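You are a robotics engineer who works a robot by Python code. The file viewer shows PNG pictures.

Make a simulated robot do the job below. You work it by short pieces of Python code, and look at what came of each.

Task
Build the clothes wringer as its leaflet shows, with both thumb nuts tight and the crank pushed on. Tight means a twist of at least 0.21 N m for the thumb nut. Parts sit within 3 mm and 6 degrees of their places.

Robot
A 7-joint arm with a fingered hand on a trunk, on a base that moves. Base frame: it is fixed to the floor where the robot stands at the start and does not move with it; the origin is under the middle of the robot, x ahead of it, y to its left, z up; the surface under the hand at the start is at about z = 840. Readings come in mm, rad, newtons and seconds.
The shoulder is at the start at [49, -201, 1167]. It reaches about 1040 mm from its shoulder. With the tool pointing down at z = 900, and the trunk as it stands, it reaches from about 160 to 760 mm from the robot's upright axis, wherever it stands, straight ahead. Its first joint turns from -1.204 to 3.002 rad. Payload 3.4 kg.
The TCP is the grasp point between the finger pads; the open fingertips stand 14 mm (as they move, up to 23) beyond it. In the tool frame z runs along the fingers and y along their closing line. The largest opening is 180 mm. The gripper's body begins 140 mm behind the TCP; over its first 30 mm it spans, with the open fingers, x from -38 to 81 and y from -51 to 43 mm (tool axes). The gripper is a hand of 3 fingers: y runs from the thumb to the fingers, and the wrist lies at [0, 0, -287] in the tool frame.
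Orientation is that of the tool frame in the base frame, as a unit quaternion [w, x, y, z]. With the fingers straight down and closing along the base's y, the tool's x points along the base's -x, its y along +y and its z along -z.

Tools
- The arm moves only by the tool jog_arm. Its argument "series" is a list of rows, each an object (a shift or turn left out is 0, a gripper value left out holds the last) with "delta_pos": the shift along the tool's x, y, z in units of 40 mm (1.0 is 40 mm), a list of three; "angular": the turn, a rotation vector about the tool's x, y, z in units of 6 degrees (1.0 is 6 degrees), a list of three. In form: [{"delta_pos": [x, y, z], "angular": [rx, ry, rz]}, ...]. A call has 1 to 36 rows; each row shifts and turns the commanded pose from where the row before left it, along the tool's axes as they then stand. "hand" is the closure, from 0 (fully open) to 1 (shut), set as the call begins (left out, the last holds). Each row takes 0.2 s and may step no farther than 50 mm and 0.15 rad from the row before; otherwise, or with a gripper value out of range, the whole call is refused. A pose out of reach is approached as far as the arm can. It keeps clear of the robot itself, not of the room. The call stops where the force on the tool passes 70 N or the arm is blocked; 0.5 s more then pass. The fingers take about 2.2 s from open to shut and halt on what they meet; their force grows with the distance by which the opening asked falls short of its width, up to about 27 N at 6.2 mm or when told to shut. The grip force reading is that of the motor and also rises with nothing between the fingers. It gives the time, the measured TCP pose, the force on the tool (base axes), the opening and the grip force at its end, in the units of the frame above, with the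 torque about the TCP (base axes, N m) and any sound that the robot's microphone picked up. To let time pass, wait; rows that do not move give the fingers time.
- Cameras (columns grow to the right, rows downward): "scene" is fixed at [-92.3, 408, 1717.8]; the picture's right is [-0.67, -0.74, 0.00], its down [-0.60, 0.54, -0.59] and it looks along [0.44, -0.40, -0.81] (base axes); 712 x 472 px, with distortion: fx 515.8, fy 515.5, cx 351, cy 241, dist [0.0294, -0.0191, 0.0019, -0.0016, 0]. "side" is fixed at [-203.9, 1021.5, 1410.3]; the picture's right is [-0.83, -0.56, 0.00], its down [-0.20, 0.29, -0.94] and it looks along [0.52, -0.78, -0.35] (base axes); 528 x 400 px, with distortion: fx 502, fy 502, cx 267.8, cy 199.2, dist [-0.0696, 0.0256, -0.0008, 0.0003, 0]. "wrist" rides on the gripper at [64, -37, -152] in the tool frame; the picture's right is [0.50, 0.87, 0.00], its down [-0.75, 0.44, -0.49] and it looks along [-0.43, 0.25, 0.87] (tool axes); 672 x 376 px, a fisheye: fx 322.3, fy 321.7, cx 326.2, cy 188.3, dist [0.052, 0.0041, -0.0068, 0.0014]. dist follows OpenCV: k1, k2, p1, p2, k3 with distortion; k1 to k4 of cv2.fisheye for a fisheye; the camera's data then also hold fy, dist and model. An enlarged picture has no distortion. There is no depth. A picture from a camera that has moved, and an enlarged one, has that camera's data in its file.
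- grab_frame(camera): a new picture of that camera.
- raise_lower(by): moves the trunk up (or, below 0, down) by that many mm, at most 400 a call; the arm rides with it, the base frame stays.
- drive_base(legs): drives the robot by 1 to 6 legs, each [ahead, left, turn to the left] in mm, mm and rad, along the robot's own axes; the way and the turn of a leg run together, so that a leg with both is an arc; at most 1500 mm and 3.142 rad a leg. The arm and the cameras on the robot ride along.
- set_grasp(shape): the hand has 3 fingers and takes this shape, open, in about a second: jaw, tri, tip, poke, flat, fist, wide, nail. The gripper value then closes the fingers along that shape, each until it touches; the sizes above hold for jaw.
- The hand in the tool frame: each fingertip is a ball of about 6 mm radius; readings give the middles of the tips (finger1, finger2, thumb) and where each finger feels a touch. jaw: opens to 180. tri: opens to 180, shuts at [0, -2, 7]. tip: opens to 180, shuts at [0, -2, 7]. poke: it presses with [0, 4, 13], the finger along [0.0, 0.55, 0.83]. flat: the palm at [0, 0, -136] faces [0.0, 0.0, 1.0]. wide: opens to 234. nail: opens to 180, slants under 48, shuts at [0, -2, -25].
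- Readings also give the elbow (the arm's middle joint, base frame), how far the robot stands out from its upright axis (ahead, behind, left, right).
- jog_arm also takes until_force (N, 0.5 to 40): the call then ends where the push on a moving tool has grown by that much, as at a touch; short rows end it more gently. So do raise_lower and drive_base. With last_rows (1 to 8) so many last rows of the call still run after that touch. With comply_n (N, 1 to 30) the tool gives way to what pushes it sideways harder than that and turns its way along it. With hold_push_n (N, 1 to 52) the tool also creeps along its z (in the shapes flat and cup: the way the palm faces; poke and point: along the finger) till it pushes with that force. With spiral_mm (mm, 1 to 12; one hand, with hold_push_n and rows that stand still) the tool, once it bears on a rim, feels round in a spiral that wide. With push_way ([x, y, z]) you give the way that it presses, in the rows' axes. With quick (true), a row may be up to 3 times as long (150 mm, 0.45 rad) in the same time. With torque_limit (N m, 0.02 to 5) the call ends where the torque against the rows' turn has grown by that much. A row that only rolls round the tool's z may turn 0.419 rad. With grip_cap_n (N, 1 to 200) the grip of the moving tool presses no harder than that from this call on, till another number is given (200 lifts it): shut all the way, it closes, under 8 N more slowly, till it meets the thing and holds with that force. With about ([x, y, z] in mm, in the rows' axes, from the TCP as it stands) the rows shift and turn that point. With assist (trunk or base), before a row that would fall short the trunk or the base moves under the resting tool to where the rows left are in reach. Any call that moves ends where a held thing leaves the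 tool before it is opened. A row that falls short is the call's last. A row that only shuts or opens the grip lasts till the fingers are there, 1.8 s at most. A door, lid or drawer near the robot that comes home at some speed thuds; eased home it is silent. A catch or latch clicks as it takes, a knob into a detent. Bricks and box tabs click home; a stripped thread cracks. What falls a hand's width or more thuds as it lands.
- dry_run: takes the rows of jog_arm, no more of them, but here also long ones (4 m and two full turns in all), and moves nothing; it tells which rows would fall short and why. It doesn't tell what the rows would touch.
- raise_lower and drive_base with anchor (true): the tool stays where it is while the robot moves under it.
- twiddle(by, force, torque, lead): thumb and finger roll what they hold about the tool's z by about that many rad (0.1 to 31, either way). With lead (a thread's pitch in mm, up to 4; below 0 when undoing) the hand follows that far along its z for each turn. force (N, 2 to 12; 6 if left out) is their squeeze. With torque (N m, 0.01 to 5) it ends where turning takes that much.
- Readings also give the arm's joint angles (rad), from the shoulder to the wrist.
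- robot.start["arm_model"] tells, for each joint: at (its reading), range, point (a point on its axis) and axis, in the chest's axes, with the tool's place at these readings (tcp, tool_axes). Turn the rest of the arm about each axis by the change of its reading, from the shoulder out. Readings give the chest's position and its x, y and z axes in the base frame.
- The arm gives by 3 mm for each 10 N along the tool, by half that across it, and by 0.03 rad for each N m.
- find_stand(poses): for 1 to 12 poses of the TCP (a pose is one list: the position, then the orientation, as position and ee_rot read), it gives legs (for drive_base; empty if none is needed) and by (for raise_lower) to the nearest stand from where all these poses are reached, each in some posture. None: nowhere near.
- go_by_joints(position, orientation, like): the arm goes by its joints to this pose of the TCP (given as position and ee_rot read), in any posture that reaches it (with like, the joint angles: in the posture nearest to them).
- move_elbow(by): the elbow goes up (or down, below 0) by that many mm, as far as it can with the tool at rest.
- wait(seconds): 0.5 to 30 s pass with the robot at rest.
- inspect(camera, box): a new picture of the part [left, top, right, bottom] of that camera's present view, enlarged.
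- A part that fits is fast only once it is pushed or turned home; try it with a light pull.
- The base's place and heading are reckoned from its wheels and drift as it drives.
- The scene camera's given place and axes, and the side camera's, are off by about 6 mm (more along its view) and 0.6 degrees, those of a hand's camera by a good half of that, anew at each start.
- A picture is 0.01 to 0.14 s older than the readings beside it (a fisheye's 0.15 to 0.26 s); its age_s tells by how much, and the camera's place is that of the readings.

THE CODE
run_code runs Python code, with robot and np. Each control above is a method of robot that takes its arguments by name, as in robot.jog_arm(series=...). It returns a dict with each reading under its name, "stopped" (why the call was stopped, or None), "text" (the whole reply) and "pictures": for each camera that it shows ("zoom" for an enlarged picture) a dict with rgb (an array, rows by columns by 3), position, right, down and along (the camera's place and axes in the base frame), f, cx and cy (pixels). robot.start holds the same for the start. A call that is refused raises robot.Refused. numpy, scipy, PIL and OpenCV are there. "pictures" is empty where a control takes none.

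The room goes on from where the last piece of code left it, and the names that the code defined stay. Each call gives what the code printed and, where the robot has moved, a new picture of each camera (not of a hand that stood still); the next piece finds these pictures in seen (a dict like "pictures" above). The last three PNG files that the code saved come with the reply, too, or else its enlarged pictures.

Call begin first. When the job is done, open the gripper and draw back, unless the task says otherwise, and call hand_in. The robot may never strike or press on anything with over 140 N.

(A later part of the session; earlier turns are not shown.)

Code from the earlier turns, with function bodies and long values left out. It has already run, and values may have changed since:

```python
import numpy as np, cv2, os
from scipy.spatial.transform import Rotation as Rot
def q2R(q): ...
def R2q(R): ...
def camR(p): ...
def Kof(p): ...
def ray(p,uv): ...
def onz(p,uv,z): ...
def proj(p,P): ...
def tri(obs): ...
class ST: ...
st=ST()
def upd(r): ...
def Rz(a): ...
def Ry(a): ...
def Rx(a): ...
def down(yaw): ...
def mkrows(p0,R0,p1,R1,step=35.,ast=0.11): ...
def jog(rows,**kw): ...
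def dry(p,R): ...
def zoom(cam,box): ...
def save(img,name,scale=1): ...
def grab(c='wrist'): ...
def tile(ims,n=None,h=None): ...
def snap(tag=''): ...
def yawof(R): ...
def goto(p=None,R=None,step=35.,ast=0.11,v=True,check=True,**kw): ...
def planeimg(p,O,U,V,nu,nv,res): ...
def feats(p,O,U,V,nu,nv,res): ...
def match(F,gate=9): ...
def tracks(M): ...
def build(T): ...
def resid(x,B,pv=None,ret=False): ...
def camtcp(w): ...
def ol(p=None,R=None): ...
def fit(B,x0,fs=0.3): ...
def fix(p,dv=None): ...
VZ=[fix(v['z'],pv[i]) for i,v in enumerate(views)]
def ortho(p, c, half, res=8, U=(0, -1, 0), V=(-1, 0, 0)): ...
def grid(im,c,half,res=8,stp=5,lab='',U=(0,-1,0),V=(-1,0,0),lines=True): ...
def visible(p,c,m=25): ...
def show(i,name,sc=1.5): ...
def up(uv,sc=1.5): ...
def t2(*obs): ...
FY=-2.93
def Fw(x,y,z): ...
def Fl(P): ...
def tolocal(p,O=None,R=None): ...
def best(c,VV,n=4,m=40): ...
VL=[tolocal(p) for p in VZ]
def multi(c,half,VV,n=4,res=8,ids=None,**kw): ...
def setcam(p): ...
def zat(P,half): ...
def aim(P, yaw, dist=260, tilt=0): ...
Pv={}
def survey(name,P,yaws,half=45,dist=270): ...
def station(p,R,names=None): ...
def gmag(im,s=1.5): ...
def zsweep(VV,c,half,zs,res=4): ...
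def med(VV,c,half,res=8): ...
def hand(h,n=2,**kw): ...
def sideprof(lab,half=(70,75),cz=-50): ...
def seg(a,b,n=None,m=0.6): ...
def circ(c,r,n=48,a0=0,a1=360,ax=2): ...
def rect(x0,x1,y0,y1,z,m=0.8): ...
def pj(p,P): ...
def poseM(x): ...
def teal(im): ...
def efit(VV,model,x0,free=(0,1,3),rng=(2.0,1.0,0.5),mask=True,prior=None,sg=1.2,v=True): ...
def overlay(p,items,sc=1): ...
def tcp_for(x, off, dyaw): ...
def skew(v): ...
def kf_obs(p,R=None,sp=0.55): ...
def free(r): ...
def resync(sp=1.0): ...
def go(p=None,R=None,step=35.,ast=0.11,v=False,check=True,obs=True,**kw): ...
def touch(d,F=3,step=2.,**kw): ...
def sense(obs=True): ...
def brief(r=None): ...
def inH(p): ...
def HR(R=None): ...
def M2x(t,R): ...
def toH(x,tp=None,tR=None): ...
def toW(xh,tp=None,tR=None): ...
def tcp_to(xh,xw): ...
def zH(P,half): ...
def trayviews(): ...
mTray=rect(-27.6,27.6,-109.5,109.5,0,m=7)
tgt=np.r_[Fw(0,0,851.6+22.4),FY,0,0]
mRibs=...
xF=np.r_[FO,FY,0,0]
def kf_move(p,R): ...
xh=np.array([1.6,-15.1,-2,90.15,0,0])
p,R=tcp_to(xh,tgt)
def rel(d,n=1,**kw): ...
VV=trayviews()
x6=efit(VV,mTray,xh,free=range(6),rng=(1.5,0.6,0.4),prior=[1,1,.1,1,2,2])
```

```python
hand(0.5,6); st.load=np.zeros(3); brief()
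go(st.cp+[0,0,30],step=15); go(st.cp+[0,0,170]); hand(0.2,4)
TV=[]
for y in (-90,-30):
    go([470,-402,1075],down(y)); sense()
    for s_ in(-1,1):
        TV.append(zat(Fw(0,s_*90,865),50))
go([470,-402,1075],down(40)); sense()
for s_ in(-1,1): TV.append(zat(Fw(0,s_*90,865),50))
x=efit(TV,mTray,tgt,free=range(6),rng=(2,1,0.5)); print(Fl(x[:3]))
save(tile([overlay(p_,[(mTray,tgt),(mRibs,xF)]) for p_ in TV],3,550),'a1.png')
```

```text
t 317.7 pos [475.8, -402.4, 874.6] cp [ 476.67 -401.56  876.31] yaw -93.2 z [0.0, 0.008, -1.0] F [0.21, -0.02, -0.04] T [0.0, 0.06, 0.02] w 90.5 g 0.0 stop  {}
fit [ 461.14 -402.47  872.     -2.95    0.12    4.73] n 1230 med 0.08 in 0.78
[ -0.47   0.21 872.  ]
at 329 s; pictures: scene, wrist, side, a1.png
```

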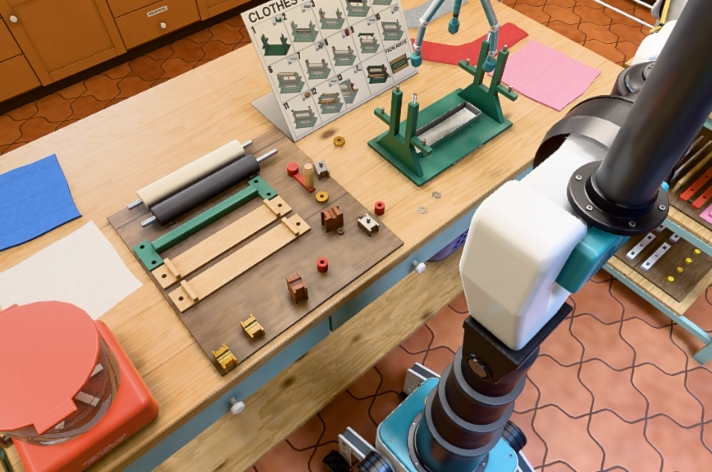

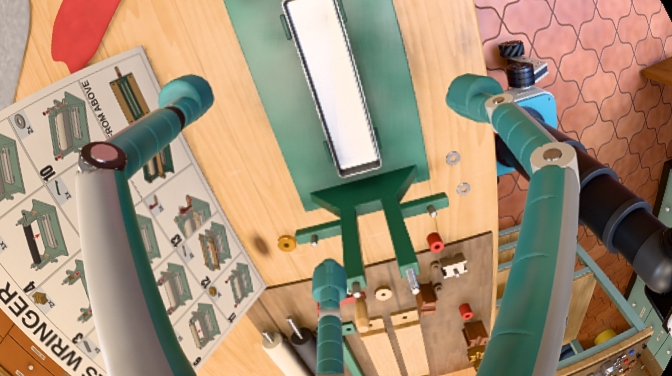

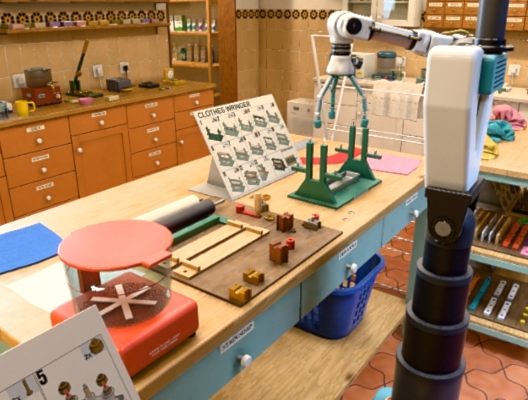

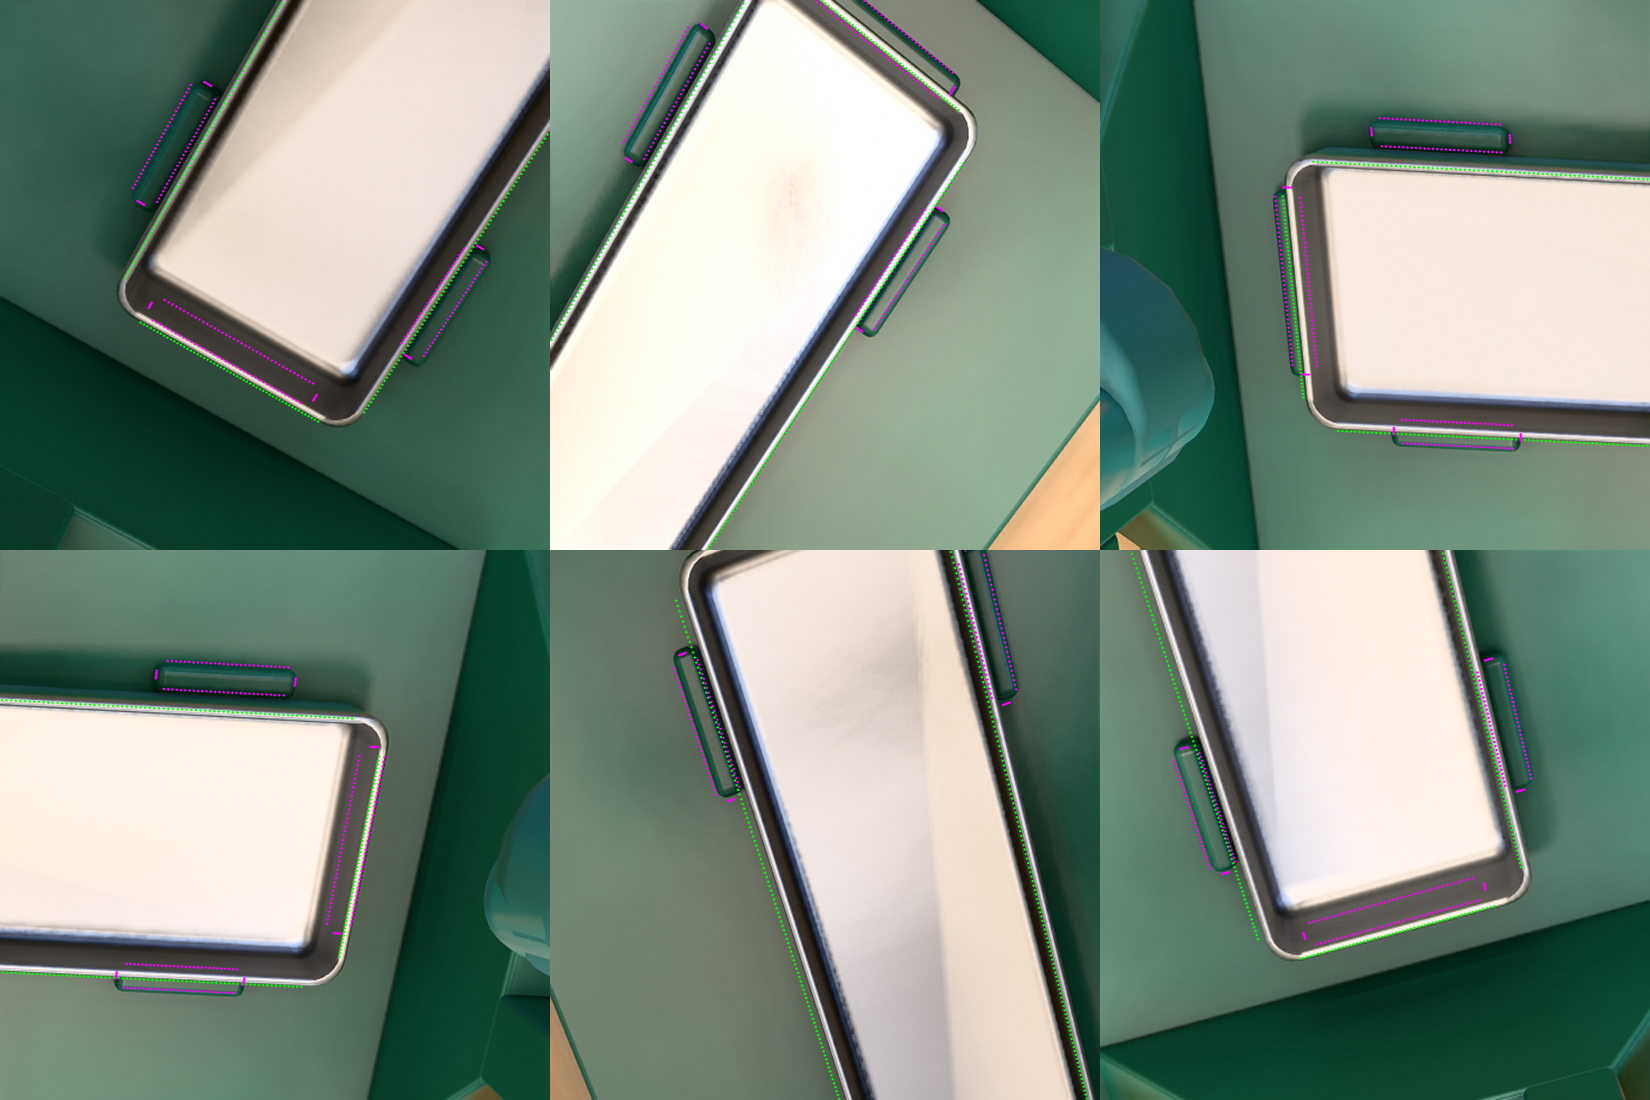

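```python
def blocktop(g=6.4,hw=12.6,hl=19.75,iw=8.9,il=14.9):
    o=[]
    for sx in(-1,1):
        for sy in(-1,1):
            o+=[seg((sx*g,sy*hw,0),(sx*hl,sy*hw,0),n=12),seg((sx*hl,sy*hw,0),(sx*hl,sy*iw,0),n=4),seg((sx*hl,sy*iw,0),(sx*il,sy*iw,0),n=4)]
        o.append(seg((sx*il,-iw,0),(sx*il,iw,0),n=16,m=1))
        if g>0: o.append(seg((sx*g,-hw,0),(sx*g,hw,0),n=20))
    return np.vstack(o)
mB=blocktop(); mC=blocktop(g=0)
XP={}
for n,x0,m in [('brass1',[343.5,244.8,870.2,-1.85,0,0],mB),('brass2',[329.4,313.4,870.3,-1.2,0,0],mB),('brown1',[348.2,136.3,893.3,-14.5,0,0],mB),('brown2',[429,-23,893.4,75,0,0],mB),('cap1',[372.4,-72.5,871,-2,0,0],mC),('cap2',[558.7,-104.1,871,-21.5,0,0],mC)]:
    XP[n]=efit(Pv[n],m,x0,free=(0,1,2,3),rng=(1,0.5,0.3))
save(tile([overlay(Pv[n][k],[(m,XP[n])])[136:536,136:536] for n,k,m in [('brass1',1,mB),('brass2',1,mB),('brown1',0,mB),('brown2',0,mB),('cap1',1,mC),('cap2',2,mC)]],3,500),'a1.png')
def hover(p,R,dz,n=2):
    for i in range(n): go(p+[0,0,dz+(n-1-i)*1.5],R); sense()
    print('off',st.fp-p,'filter',st.cp-p,Rot.from_matrix(st.fR@R.T).as_rotvec()*57.3)
hand(1-56/180,6)
p,R=tcp_for(XP['brass1'],[0,-9,-3],0); print(p)
go([470,-402,1100],down(0)); go([430,0,1100]); go(p+[0,0,100],R); hover(p,R,30)
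save(overlay(zat(XP['brass1'][:3],50),[(mB,XP['brass1'])]),'a2.png')
```

```text
fit [343.69 244.89 870.11  -2.2    0.     0.  ] n 1171 med 0.17 in 0.65
fit [329.46 313.51 870.66  -1.73   0.     0.  ] n 881 med 0.17 in 0.72
fit [348.42 136.42 893.36 -14.59   0.     0.  ] n 690 med 0.12 in 0.80
fit [429.21 -22.86 893.58  74.71   0.     0.  ] n 932 med 0.16 in 0.78
fit [372.63 -72.45 870.84  -1.83   0.     0.  ] n 505 med 0.16 in 0.73
fit [ 558.82 -104.03  870.76  -21.92    0.      0.  ] n 833 med 0.18 in 0.68
[344.04 253.89 867.11]
off [-0.48 -0.36 30.68] filter [-0.27 -0.18 30.36] [-0.    0.02  0.02]
at 343 s; pictures: scene, wrist, side, a1.png, a2.png
```

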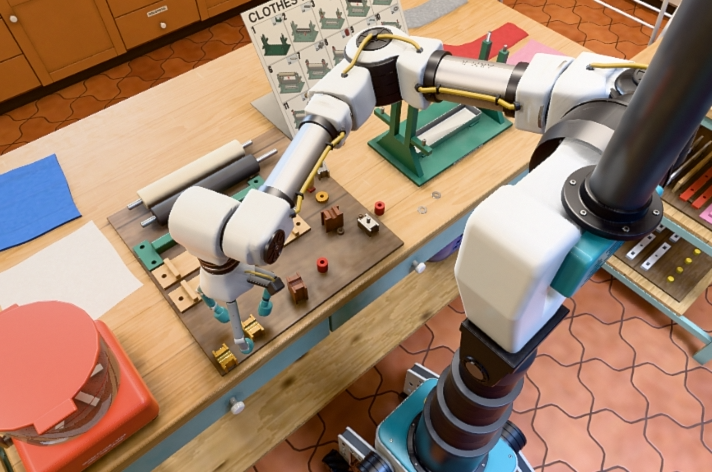

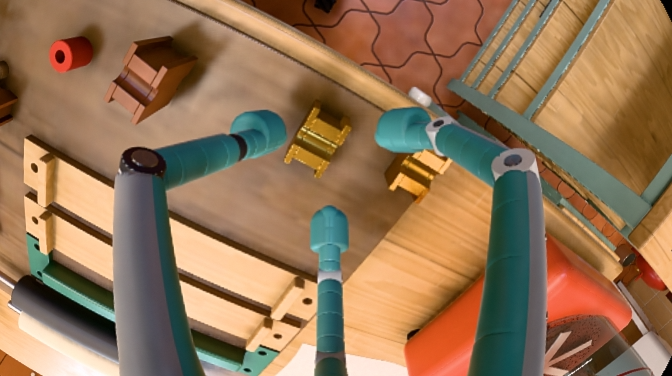

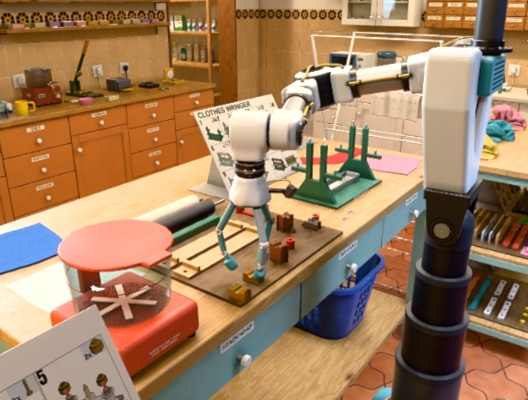

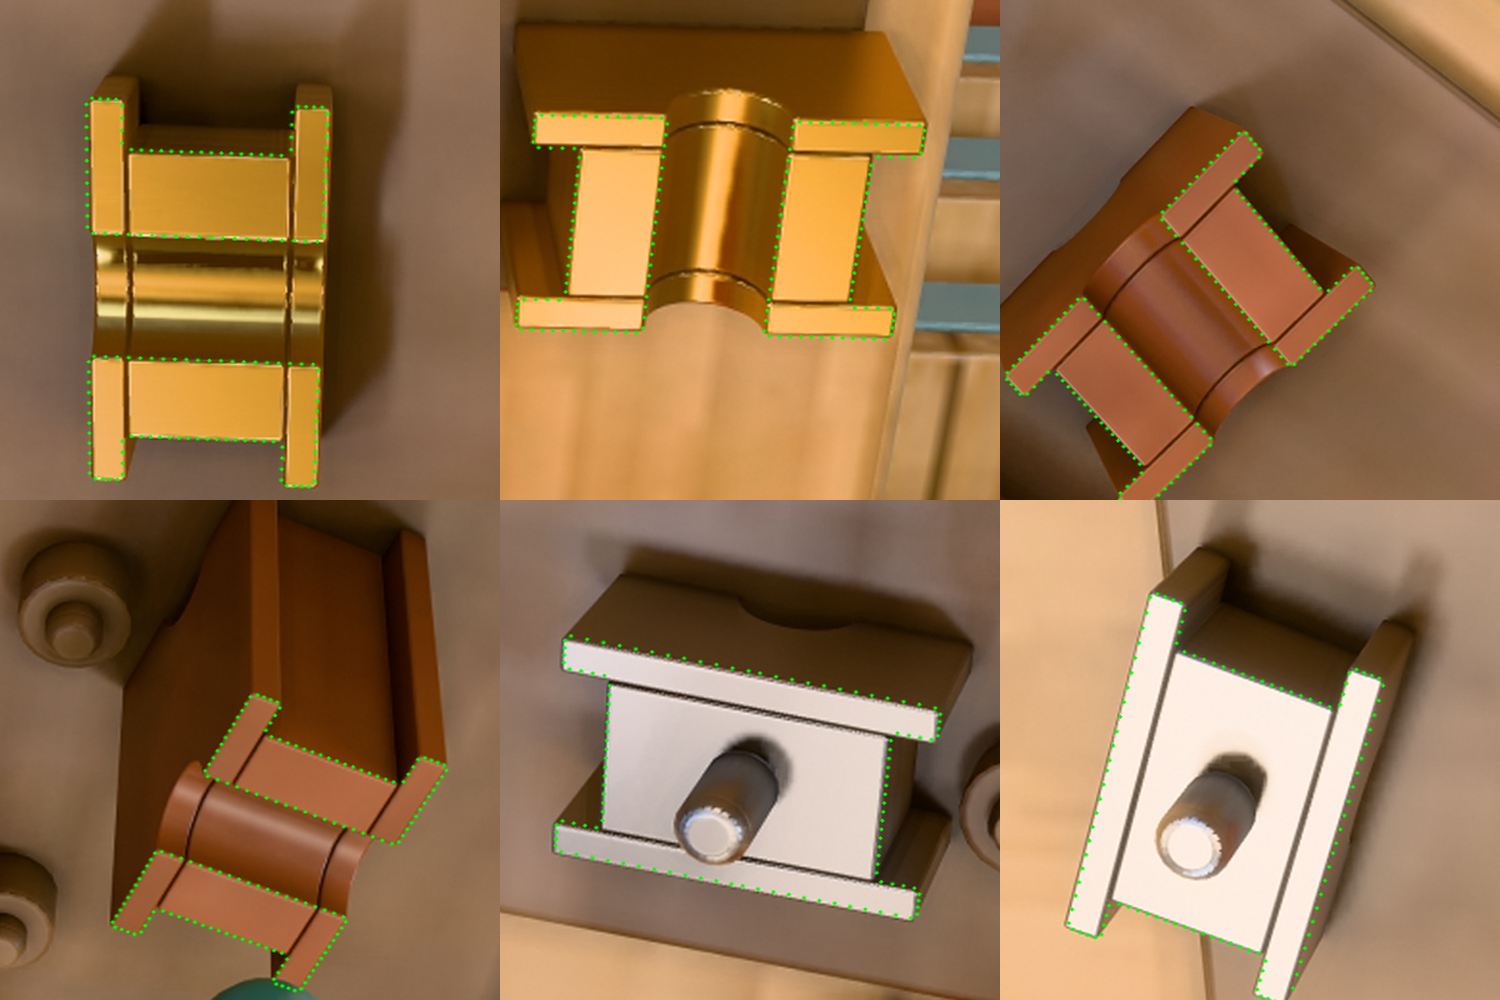

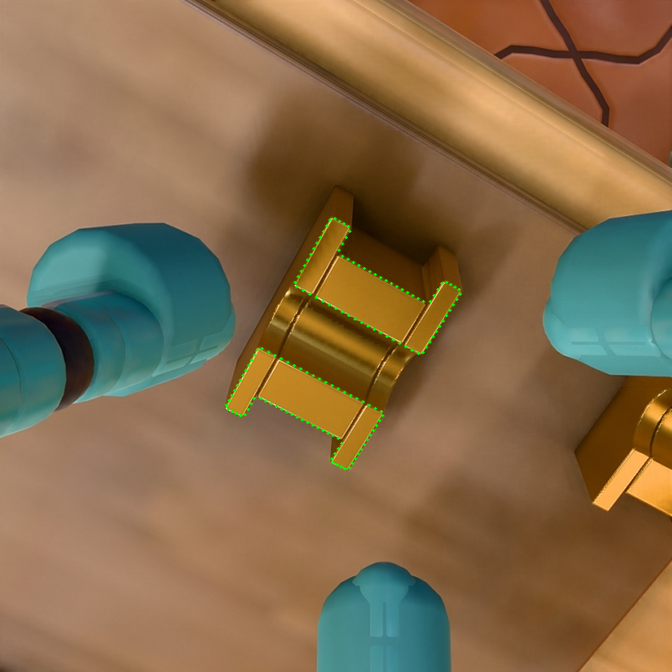

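```python
go(p+[0,0,14],R); r=touch(p-st.cp,3,3); sense(); print(st.fp-p)
ims=[overlay(zat(XP['brass1'][:3],40),[(mB,XP['brass1'])])]
for w in (42,36):
    hand(1-w/180,3,grip_cap_n=6); print(st.r['width'],st.r['fingertips'],st.r.get('touch'),st.r['finger_force'])
sense(); ims.append(overlay(zat(XP['brass1'][:3],40),[(mB,XP['brass1'])]))
hand(1,8,grip_cap_n=6); print(st.r['width'],st.r['fingertips'],st.r.get('touch'),st.r['finger_force'])
sense(); ims.append(overlay(zat(XP['brass1'][:3],40),[(mB,XP['brass1'])])); brief()
save(tile(ims,3,600),'a1.png')
```

```text
[ 0.05 -0.19  0.2 ]
42.2 [[23.2, 13.8, 7.1], [-22.6, 13.9, 7.3], [-0.8, -26.9, 6.8]] None 0.0
33.2 [[18.1, 10.5, 7.1], [-18.9, 11.1, 7.7], [-0.2, -24.0, 7.6]] [[18.4, 5.7, 6.8], [-19.2, 6.4, 7.0], [0.2, -19.3, 7.6]] 0.8
32.0 [[16.1, 10.9, 5.6], [-15.0, 10.2, 5.3], [0.5, -23.6, 6.9]] [[16.5, 6.8, 5.8], [-15.4, 5.5, 6.0], [-0.1, -20.3, 6.7]] 5.9
t 350.9 pos [343.5, 254.3, 867.5] cp [344.58 253.43 867.27] yaw -2.2 z [0.002, -0.0, -1.0] F [0.48, 0.4, 0.04] T [0.02, 0.0, 0.01] w 32.0 g 5.5 stop  {'touch': [[16.2, 5.8, 5.3], [-16.4, 5.8, 7.7], [-0.2, -20.6, 7.3]]}
at 351 s; pictures: scene, wrist, side, a1.png
```

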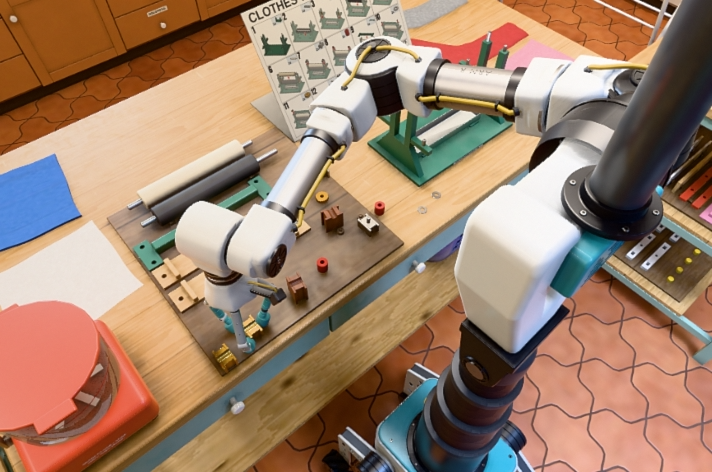

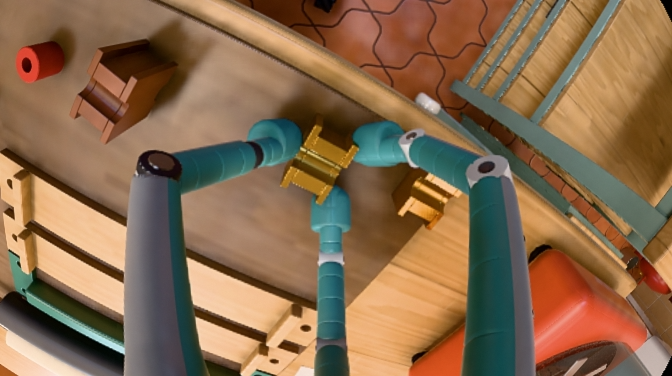

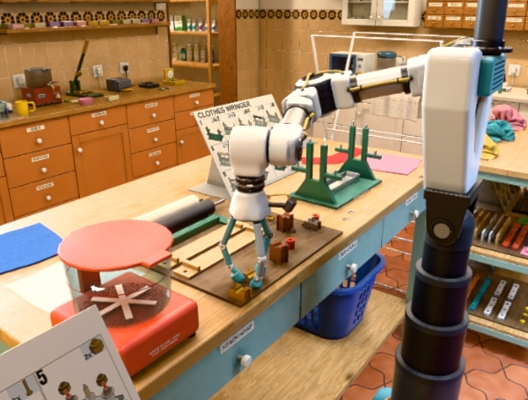

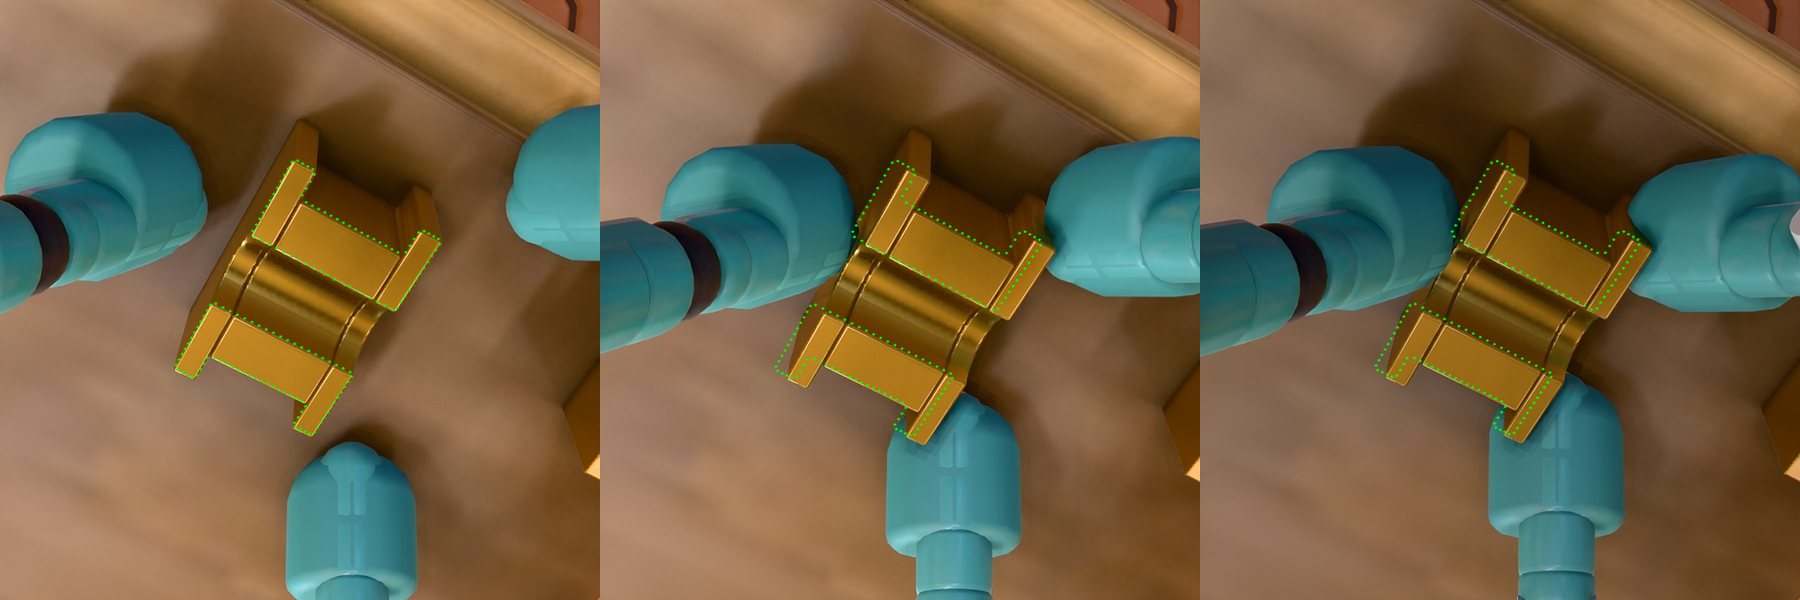

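```python
def blockmodel(h,g=6.4,hw=12.6,hl=19.75,iw=8.9,il=14.9):
    top=blocktop(g)
    def m(p,x):
        t,R=poseM(x); c=R.T@(p['position']-t); sx=np.sign(c[0]); sy=np.sign(c[1]); o=[top]
        for s_ in(-1,1):
            o+=[seg((sx*hl,s_*hw,0),(sx*hl,s_*hw,-h),n=14,m=2),seg((sx*hl,s_*iw,0),(sx*hl,s_*iw,-h),n=14,m=2),seg((sx*hl,s_*hw,-h),(sx*hl,s_*iw,-h),n=5)]
        if abs(c[1])>hw+3:
            o+=[seg((-hl,sy*hw,-h),(-7,sy*hw,-h),n=10),seg((7,sy*hw,-h),(hl,sy*hw,-h),n=10),seg((-sx*hl,sy*hw,0),(-sx*hl,sy*hw,-h),n=14,m=2)]
        return np.vstack(o)
    return m
mBrass=blockmodel(22.6); mBrown=blockmodel(45.8); mCap=blockmodel(23.2,g=0,hw=12.4,hl=19.6)
hand(1,3,grip_cap_n=9); sense(); brief()
x0=toH(XP['brass1']); x0[1]+=2; V0=[inH(zH([0,-7,-5],32))]
xh0=efit(V0,mBrass,x0,rng=(1.5,0.8,0.4))
go(st.cp+[0,0,10],step=5); go(st.cp+[0,0,50],step=20); sense(); brief(); st.load=np.array(st.r['mean force'])
V1=[inH(zH([0,-7,-5],32))]
xh=efit(V1,mBrass,xh0,free=range(6),rng=(1,0.5,0.3),prior=[1,1,.1,2,2,2])
save(tile([overlay(V0[0],[(mBrass,xh0)]),overlay(V1[0],[(mBrass,xh)])],2,800),'a1.png')
```

```text
t 352.1 pos [343.6, 254.1, 867.4] cp [344.64 253.41 867.29] yaw -2.1 z [0.002, -0.0, -1.0] F [-0.08, 0.7, 0.07] T [0.01, -0.01, -0.01] w 31.6 g 8.9 stop  {'touch': [[15.2, 4.8, 5.8], [-14.3, 4.9, 6.1], [0.2, -20.0, 6.4]]}
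fit [ 0.35 -6.89  2.73 -0.25  0.02  0.06] n 194 med 0.08 in 0.95
t 354.5 pos [343.7, 254.7, 926.0] cp [343.51 253.66 927.  ] yaw -2.1 z [0.002, -0.0, -1.0] F [0.09, -0.01, -1.73] T [-0.05, 0.03, -0.04] w 31.6 g 9.5 stop  {'touch': [[15.5, 5.0, 5.5], [-14.8, 4.6, 5.7], [0.3, -21.3, 6.4]]}
fit [ 0.06 -7.33  2.71  0.43  0.23 -0.15] n 203 med 0.07 in 0.96
at 354 s; pictures: scene, wrist, side, a1.png
```

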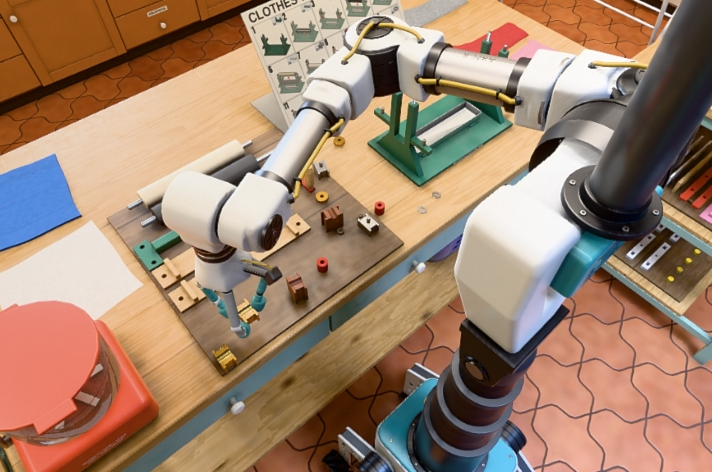

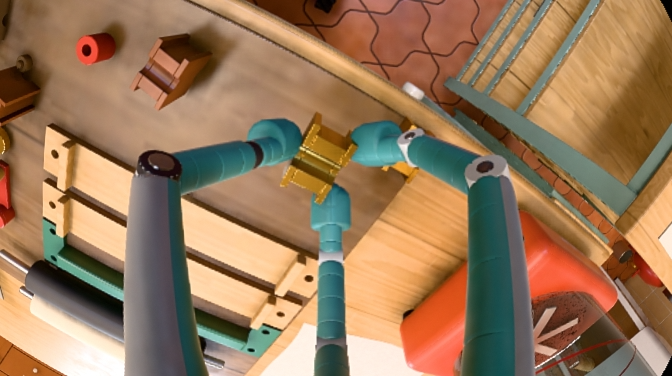

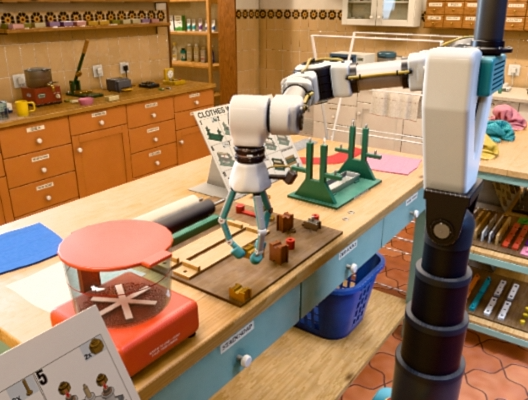

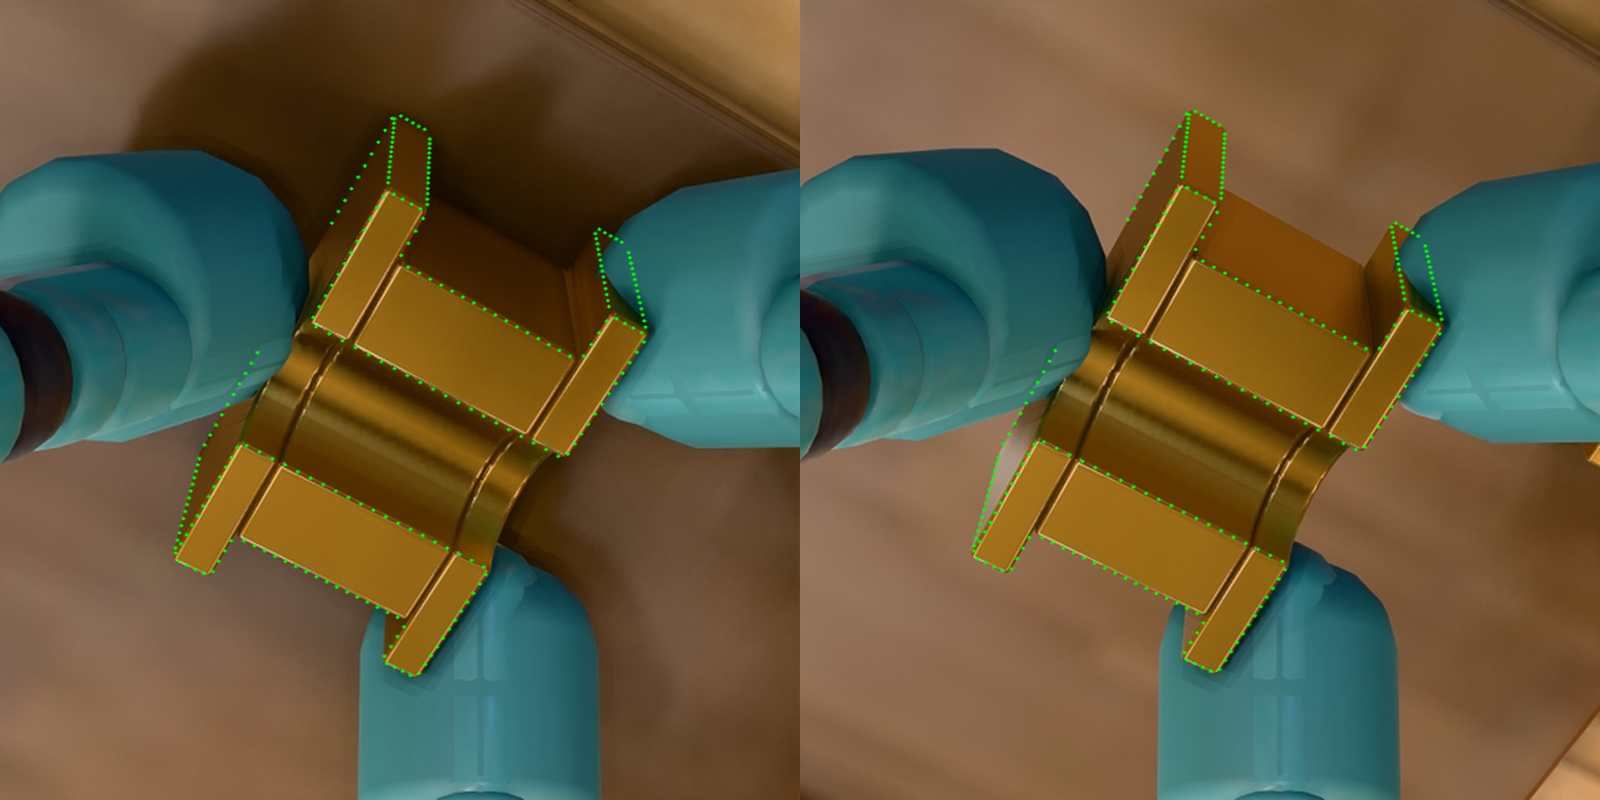

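```python
ZP=1028.0
def postmodel(end,depth=70,held=None):
    # origin: slot centre at the post tops; end=+1 left, -1 right
    def m(p,x):
        t,R=poseM(x); c=R.T@(p['position']-t); o=[]
        for sx in(-1,1):
            x0,x1=sorted((sx*15.75,sx*33.05)); y0,y1=-7.55,7.55
            o.append(rect(x0,x1,y0,y1,-0.3,m=1.5))
            cs=[(x0,y0),(x1,y0),(x1,y1),(x0,y1)]; a=[np.arctan2(b-c[1],a_-c[0]) for a_,b in cs]; a=np.unwrap(a)
            for k in(np.argmin(a),np.argmax(a)):
                cx=np.array(cs[k]); cx=cx+0.25*np.sign(np.array([(x0+x1)/2,0])-cx)
                o.append(seg((cx[0],cx[1],-2),(cx[0],cx[1],-depth),n=35))
        return np.vstack(o)
    return m
XE={}
for e,ids in((1,[6,7,14,15,16,17,33]),(-1,[9,10,11,12,13])):
    XE[e]=efit([VZ[i] for i in ids],postmodel(e),np.r_[Fw(0,e*137.9,ZP),FY,0,0],free=range(6),rng=(0.8,0.5,0.3),mask=False); print(Fl(XE[e][:3]))
go([345,255,1110]); 
tgt=np.r_[Fw(0,137.9,ZP+22.6),FY,0,0]; p,R=tcp_to(xh,tgt); print(p,yawof(R),R[:,2])
go([p[0],p[1],1110],R); hover(p,R,27)
z=zat(Fw(0,137.9,ZP+10),50)
save(overlay(z,[(mBrass,toW(xh)),(postmodel(1),np.r_[Fw(0,137.9,ZP),FY,0,0])],1.5),'a1.png')
```

```text
fit [ 468.57 -265.04 1028.43   -3.12   -0.27   -0.13] n 1860 med 0.18 in 0.65
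[  -0.07  137.84 1028.43]
fit [ 454.01 -540.54 1029.18   -2.73    0.11    0.09] n 1315 med 0.15 in 0.79
[  -0.52 -138.04 1029.18]
[ 469.   -257.67 1047.86] -3.3567463985484802 [-0. -0. -1.]
off [-0.95  1.36 26.13] filter [-0.39  0.59 26.58] [-0.1  -0.06 -0.23]
at 363 s; pictures: scene, wrist, side, a1.png
```

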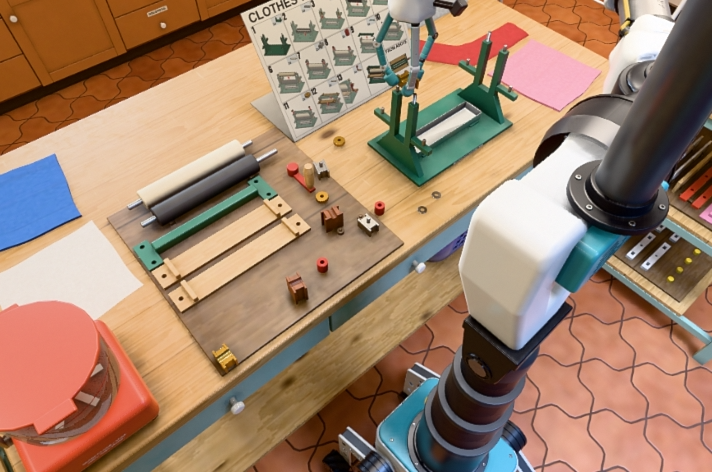

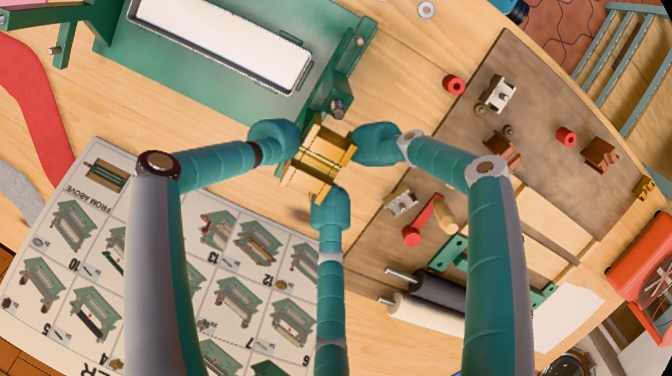

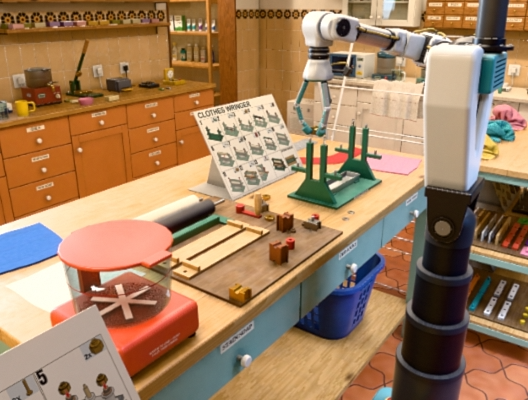

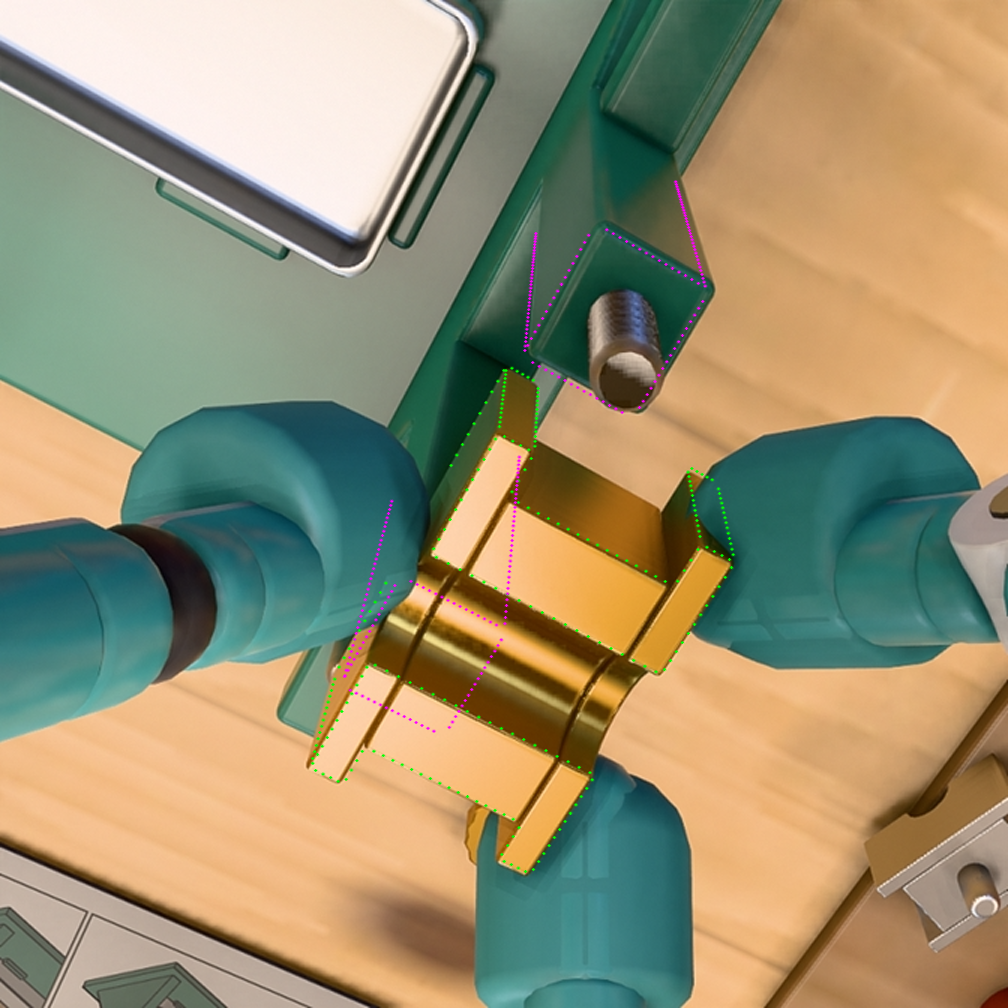

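```python
a=multi([60,138,943.3],(16,34),VL,3,res=9,ids=[7,14,16])+multi([-60,138,943.3],(16,34),VL,3,res=9,ids=[7,14,16])
b=multi([60,-138,943.3],(16,34),VL,3,res=9,ids=[9,11,13])+multi([-60,-138,943.3],(16,34),VL,3,res=9,ids=[9,11,13])
save(tile(a+b,6),'a1.png')
a=multi([70,140,851.6],(28,28),VL,3,res=8,ids=[14,21,33])+multi([-70,140,851.6],(28,28),VL,3,res=8,ids=[14,21,33])+multi([70,-140,851.6],(28,28),VL,3,res=8,ids=[11,13])+multi([-70,-140,851.6],(28,28),VL,3,res=8,ids=[11,13])
save(tile(a,4),'a2.png')
```

```text
at 363 s; pictures: a1.png, a2.png
```

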